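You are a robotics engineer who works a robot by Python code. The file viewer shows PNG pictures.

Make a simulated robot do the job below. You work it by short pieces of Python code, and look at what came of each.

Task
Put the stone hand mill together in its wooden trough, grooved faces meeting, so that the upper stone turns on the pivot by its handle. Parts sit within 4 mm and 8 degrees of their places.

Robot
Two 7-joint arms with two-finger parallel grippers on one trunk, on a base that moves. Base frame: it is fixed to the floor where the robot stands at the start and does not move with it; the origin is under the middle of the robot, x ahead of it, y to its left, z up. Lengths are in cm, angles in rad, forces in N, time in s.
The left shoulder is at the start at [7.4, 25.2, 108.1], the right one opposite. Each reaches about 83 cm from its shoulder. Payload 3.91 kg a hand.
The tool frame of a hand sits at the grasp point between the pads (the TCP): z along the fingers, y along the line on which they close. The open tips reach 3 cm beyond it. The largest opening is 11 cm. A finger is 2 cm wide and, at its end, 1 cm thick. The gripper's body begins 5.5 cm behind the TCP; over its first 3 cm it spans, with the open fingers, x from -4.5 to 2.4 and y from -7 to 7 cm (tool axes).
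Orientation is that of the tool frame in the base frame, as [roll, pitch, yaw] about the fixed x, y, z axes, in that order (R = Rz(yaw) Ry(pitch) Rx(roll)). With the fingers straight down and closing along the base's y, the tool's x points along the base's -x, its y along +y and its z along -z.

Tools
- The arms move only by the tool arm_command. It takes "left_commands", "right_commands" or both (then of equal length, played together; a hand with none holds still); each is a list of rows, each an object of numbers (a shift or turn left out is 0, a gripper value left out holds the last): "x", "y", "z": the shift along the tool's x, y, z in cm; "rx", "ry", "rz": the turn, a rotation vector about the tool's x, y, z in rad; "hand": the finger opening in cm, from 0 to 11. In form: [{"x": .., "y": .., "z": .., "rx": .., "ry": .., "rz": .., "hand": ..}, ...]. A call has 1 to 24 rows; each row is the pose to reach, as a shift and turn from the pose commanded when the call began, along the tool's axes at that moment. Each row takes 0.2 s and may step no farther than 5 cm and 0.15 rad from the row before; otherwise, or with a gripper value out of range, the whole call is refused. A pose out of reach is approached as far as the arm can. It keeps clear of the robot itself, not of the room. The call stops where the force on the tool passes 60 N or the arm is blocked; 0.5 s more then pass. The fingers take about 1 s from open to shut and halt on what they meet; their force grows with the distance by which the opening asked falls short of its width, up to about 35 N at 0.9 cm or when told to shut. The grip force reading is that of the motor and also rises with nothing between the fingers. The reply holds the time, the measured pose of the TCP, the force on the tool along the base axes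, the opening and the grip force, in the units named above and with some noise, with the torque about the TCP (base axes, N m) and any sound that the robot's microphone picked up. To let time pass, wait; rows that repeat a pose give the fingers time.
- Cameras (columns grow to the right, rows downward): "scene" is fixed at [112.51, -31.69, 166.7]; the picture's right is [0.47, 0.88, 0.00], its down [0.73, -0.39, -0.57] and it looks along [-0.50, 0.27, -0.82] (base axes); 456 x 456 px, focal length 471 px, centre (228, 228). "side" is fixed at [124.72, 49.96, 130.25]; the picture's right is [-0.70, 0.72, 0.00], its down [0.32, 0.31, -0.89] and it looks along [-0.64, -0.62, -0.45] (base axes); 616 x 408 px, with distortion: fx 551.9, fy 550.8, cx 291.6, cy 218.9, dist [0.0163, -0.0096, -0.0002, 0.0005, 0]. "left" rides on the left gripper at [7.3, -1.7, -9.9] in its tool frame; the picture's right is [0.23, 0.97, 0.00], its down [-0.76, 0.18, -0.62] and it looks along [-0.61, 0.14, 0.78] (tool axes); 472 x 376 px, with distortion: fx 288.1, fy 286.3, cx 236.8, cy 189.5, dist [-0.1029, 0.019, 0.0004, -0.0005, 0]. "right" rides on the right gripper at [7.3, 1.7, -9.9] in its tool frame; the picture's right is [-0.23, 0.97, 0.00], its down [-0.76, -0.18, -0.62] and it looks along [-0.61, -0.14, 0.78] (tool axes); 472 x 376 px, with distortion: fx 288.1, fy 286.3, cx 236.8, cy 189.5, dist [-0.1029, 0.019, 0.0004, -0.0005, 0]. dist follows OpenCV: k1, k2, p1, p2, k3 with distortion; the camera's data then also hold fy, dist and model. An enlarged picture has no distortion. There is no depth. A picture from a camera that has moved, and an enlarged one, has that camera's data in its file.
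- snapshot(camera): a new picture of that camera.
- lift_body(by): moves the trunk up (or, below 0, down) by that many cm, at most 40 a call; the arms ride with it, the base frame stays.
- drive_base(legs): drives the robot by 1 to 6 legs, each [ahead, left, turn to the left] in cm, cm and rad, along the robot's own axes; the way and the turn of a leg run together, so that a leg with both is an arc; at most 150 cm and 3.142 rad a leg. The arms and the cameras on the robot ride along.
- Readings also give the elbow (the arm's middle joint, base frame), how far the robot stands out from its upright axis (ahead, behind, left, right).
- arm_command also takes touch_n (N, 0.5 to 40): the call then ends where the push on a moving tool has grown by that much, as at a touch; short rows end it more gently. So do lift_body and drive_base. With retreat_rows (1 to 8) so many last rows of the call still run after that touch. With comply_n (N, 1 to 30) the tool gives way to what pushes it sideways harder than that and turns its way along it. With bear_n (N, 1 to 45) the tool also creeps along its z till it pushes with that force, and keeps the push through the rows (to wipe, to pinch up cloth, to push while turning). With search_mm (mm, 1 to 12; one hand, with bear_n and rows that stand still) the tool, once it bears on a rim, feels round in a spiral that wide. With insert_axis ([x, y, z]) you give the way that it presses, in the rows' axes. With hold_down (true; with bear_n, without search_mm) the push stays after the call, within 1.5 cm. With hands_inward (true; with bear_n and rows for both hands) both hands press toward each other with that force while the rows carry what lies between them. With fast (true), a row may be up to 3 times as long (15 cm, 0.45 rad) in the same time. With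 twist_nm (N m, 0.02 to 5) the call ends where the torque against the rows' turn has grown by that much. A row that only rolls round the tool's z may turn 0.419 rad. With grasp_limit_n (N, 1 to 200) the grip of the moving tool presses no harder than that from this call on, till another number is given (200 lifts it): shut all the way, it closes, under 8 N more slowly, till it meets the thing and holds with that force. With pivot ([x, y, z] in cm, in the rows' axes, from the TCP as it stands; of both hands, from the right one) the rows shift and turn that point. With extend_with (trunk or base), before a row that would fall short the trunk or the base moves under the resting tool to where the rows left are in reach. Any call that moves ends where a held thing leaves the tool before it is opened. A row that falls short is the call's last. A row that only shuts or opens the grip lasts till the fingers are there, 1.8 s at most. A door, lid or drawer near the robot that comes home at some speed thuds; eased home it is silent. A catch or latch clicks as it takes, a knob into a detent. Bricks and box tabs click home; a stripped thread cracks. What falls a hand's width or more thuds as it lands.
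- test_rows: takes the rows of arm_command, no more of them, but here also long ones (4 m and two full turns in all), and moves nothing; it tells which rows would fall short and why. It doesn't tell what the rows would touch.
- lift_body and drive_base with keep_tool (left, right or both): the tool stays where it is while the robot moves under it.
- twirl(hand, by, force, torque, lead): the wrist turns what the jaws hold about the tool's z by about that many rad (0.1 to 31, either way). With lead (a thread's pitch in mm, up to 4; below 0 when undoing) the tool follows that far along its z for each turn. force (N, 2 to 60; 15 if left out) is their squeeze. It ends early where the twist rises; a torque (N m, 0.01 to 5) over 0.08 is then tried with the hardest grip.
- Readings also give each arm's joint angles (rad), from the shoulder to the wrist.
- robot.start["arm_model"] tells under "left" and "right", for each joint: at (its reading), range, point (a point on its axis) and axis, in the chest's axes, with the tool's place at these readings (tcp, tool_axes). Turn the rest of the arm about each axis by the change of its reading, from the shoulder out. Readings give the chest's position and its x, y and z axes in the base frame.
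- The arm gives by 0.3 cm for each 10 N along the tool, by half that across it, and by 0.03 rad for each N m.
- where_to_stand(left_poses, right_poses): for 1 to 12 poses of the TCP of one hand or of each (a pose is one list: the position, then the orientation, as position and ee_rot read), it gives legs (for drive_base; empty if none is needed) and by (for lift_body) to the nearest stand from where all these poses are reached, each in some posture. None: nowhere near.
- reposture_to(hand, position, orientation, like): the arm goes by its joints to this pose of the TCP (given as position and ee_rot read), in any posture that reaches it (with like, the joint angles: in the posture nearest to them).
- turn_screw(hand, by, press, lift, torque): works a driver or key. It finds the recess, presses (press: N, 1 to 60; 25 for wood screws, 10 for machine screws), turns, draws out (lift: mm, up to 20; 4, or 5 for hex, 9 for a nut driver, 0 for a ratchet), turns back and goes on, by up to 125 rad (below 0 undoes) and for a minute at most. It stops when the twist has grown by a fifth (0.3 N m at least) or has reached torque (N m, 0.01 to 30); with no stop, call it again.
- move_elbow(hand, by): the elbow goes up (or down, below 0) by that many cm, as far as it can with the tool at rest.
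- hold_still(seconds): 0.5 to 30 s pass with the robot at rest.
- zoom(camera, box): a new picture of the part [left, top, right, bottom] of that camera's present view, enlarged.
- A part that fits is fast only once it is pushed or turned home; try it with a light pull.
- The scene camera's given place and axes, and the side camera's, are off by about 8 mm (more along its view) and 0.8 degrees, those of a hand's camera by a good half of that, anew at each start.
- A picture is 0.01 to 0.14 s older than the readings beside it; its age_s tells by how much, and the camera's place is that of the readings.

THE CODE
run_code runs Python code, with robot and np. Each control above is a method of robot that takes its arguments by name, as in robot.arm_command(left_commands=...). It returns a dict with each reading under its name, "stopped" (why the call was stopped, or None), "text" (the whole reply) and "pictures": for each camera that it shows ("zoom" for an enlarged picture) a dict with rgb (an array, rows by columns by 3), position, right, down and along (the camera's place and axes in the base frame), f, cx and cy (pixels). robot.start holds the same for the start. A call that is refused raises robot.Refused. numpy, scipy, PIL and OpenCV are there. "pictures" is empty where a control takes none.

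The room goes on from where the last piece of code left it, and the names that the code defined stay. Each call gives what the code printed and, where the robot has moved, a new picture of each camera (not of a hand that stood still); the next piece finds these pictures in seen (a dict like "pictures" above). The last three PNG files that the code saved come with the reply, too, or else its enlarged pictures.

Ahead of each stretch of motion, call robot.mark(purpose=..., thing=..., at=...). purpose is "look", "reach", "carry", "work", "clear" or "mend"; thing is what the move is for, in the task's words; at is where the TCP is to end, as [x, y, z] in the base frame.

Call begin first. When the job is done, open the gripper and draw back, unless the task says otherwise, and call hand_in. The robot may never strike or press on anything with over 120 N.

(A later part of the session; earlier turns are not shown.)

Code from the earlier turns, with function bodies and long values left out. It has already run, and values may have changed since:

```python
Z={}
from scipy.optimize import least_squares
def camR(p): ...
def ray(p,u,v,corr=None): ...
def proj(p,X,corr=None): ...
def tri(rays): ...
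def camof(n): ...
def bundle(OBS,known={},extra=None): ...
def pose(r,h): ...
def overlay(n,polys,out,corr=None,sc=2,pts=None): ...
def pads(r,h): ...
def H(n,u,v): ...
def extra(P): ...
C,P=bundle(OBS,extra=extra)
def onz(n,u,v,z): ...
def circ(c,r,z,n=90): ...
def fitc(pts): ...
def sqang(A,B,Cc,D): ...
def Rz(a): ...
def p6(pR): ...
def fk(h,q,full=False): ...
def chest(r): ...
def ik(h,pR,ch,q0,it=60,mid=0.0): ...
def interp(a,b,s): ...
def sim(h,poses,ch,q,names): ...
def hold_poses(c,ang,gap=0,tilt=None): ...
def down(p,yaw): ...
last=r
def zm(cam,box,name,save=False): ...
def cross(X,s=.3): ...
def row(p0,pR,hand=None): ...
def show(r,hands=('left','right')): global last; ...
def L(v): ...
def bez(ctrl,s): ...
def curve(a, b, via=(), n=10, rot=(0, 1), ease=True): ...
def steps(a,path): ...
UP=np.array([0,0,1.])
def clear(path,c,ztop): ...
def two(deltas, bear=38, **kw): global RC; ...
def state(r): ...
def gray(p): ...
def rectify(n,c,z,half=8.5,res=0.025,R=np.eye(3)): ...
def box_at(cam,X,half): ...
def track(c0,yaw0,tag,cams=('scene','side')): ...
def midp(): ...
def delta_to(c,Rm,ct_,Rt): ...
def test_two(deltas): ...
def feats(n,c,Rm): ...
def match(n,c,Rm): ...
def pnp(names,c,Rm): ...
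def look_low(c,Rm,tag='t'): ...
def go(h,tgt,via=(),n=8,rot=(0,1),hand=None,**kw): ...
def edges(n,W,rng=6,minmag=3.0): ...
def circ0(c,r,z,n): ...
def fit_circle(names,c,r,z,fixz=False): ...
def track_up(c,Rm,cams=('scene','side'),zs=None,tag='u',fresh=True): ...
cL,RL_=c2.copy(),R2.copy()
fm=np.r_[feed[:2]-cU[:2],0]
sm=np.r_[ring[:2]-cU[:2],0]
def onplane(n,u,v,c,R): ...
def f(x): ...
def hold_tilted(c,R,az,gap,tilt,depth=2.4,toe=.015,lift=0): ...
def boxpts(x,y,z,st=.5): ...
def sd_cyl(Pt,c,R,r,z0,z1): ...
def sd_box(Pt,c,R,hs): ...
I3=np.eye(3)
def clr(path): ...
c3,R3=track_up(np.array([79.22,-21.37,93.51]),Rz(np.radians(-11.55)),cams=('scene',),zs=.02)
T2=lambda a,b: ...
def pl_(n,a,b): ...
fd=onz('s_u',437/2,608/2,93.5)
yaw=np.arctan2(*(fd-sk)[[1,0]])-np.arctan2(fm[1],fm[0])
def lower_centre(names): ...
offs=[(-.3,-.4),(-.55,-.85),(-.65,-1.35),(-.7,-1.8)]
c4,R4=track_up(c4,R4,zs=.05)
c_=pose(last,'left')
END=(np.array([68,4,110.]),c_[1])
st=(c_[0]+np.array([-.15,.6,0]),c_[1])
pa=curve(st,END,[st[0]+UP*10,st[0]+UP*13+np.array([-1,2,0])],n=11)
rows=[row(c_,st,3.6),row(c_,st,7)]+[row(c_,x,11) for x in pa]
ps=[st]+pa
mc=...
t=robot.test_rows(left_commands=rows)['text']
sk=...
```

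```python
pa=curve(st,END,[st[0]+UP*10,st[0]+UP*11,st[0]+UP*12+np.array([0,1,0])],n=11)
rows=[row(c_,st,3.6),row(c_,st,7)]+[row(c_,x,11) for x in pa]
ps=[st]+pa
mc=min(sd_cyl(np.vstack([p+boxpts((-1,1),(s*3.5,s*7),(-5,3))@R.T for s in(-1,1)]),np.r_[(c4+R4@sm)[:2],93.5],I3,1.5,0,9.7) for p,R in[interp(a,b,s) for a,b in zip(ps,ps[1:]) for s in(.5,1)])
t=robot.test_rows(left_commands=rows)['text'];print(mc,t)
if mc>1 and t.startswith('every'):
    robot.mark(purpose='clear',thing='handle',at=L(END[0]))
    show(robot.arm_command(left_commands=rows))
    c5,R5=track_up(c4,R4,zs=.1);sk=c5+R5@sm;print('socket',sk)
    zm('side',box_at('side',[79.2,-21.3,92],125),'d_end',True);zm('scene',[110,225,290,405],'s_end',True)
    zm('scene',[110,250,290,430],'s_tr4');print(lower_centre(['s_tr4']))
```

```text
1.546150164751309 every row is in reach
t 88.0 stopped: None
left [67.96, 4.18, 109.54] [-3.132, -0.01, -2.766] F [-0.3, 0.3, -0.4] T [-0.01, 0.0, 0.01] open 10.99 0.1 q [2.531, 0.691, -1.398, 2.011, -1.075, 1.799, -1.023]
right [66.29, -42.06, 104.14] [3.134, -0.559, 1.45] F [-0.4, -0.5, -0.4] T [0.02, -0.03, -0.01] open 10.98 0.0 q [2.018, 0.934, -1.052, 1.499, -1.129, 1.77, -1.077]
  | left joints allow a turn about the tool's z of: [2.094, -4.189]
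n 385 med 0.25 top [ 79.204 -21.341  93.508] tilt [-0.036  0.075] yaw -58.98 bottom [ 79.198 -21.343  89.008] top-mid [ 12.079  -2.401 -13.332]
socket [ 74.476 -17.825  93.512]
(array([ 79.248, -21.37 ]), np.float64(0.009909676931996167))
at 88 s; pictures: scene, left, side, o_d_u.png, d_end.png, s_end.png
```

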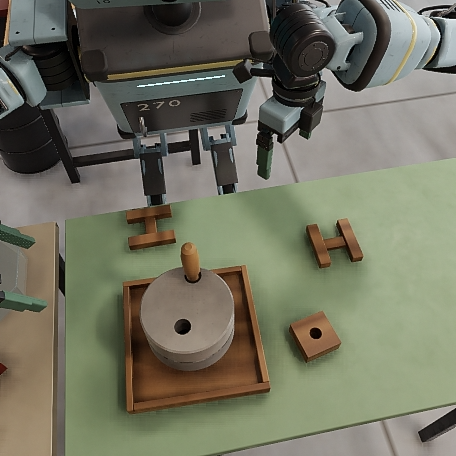

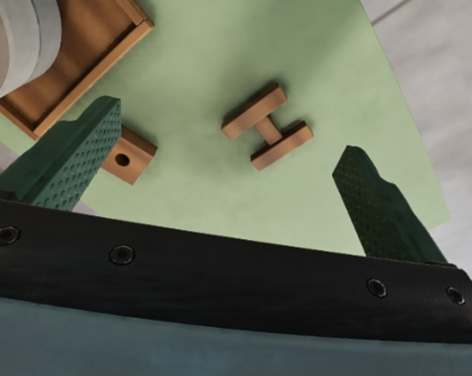

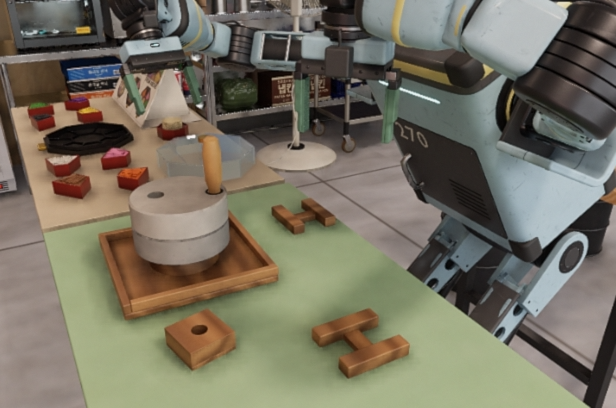

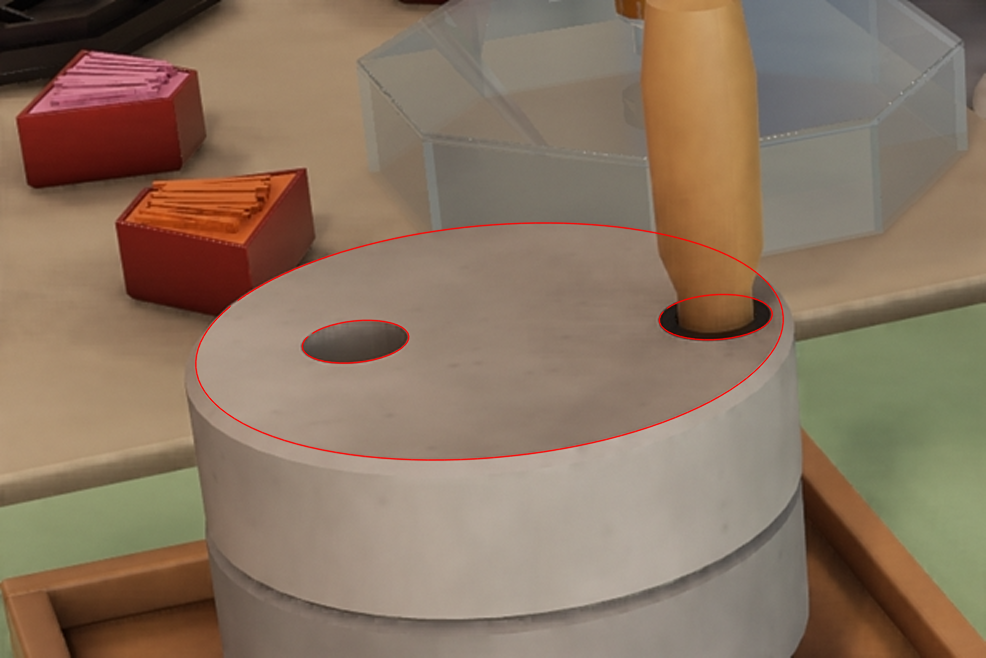

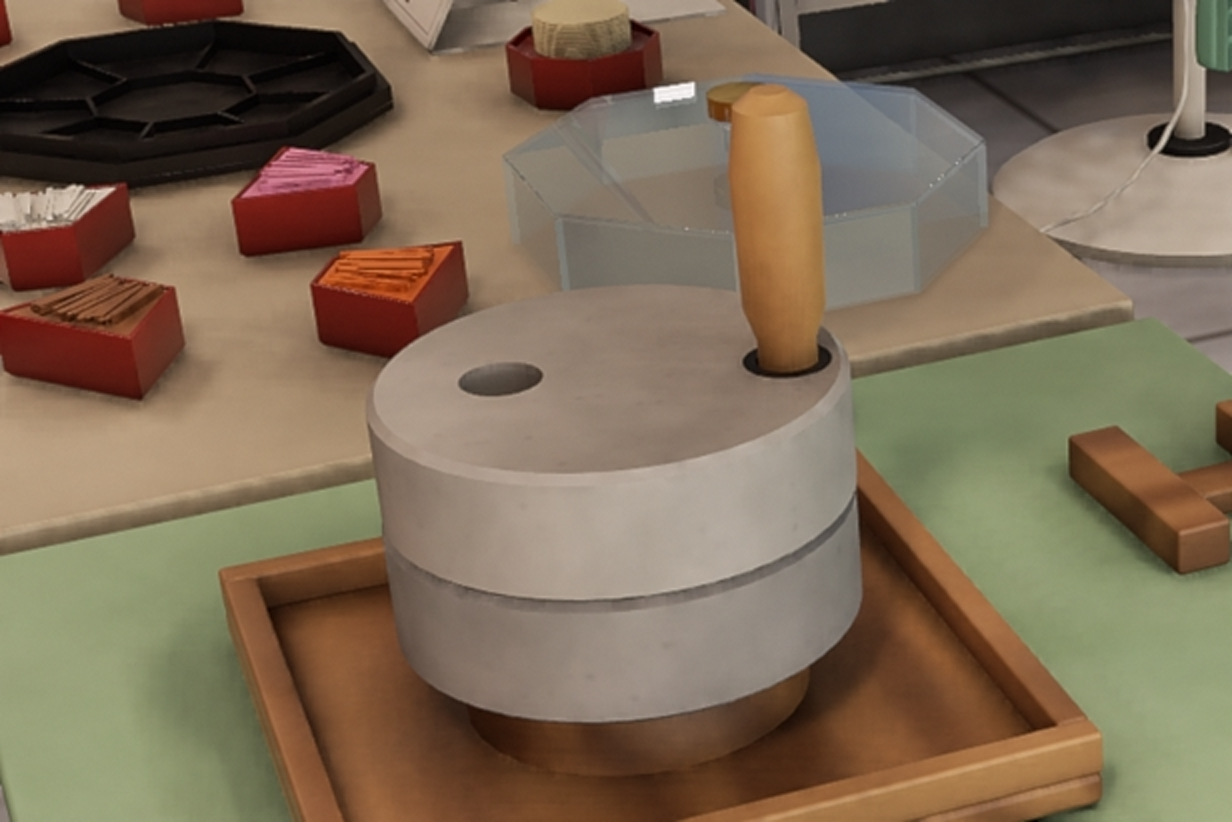

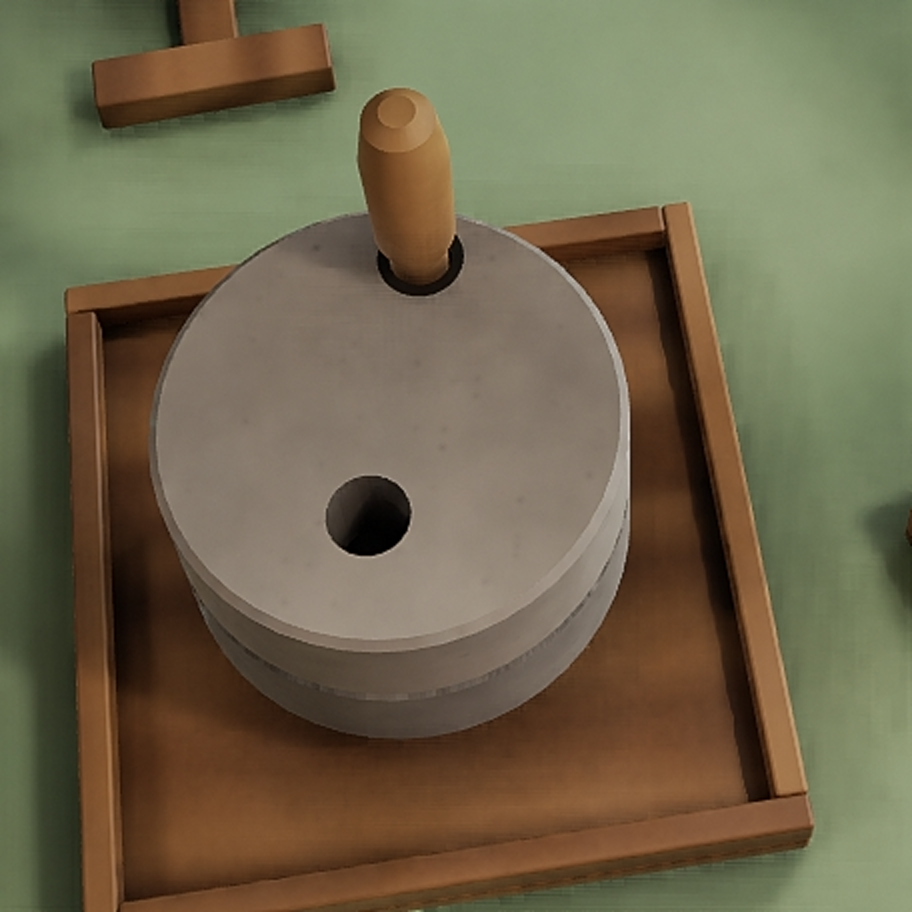

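```python
tp,e=tri([ray(Z['d_end'],767/2,90/2,C['side']),ray(Z['s_end'],396/2,110/2,C['scene'])]);print(tp,e,tp-sk,np.degrees(np.arctan2(np.linalg.norm((tp-sk)[:2]),(tp-sk)[2])))
```

```text
[ 74.438 -17.873 103.02 ] [0.05, 0.05] [-0.038 -0.049  9.508] 0.3733172795764249
at 88 s; pictures: none, as the robot has not moved
```

Request:
hand_in()

```text
Handed in.
```

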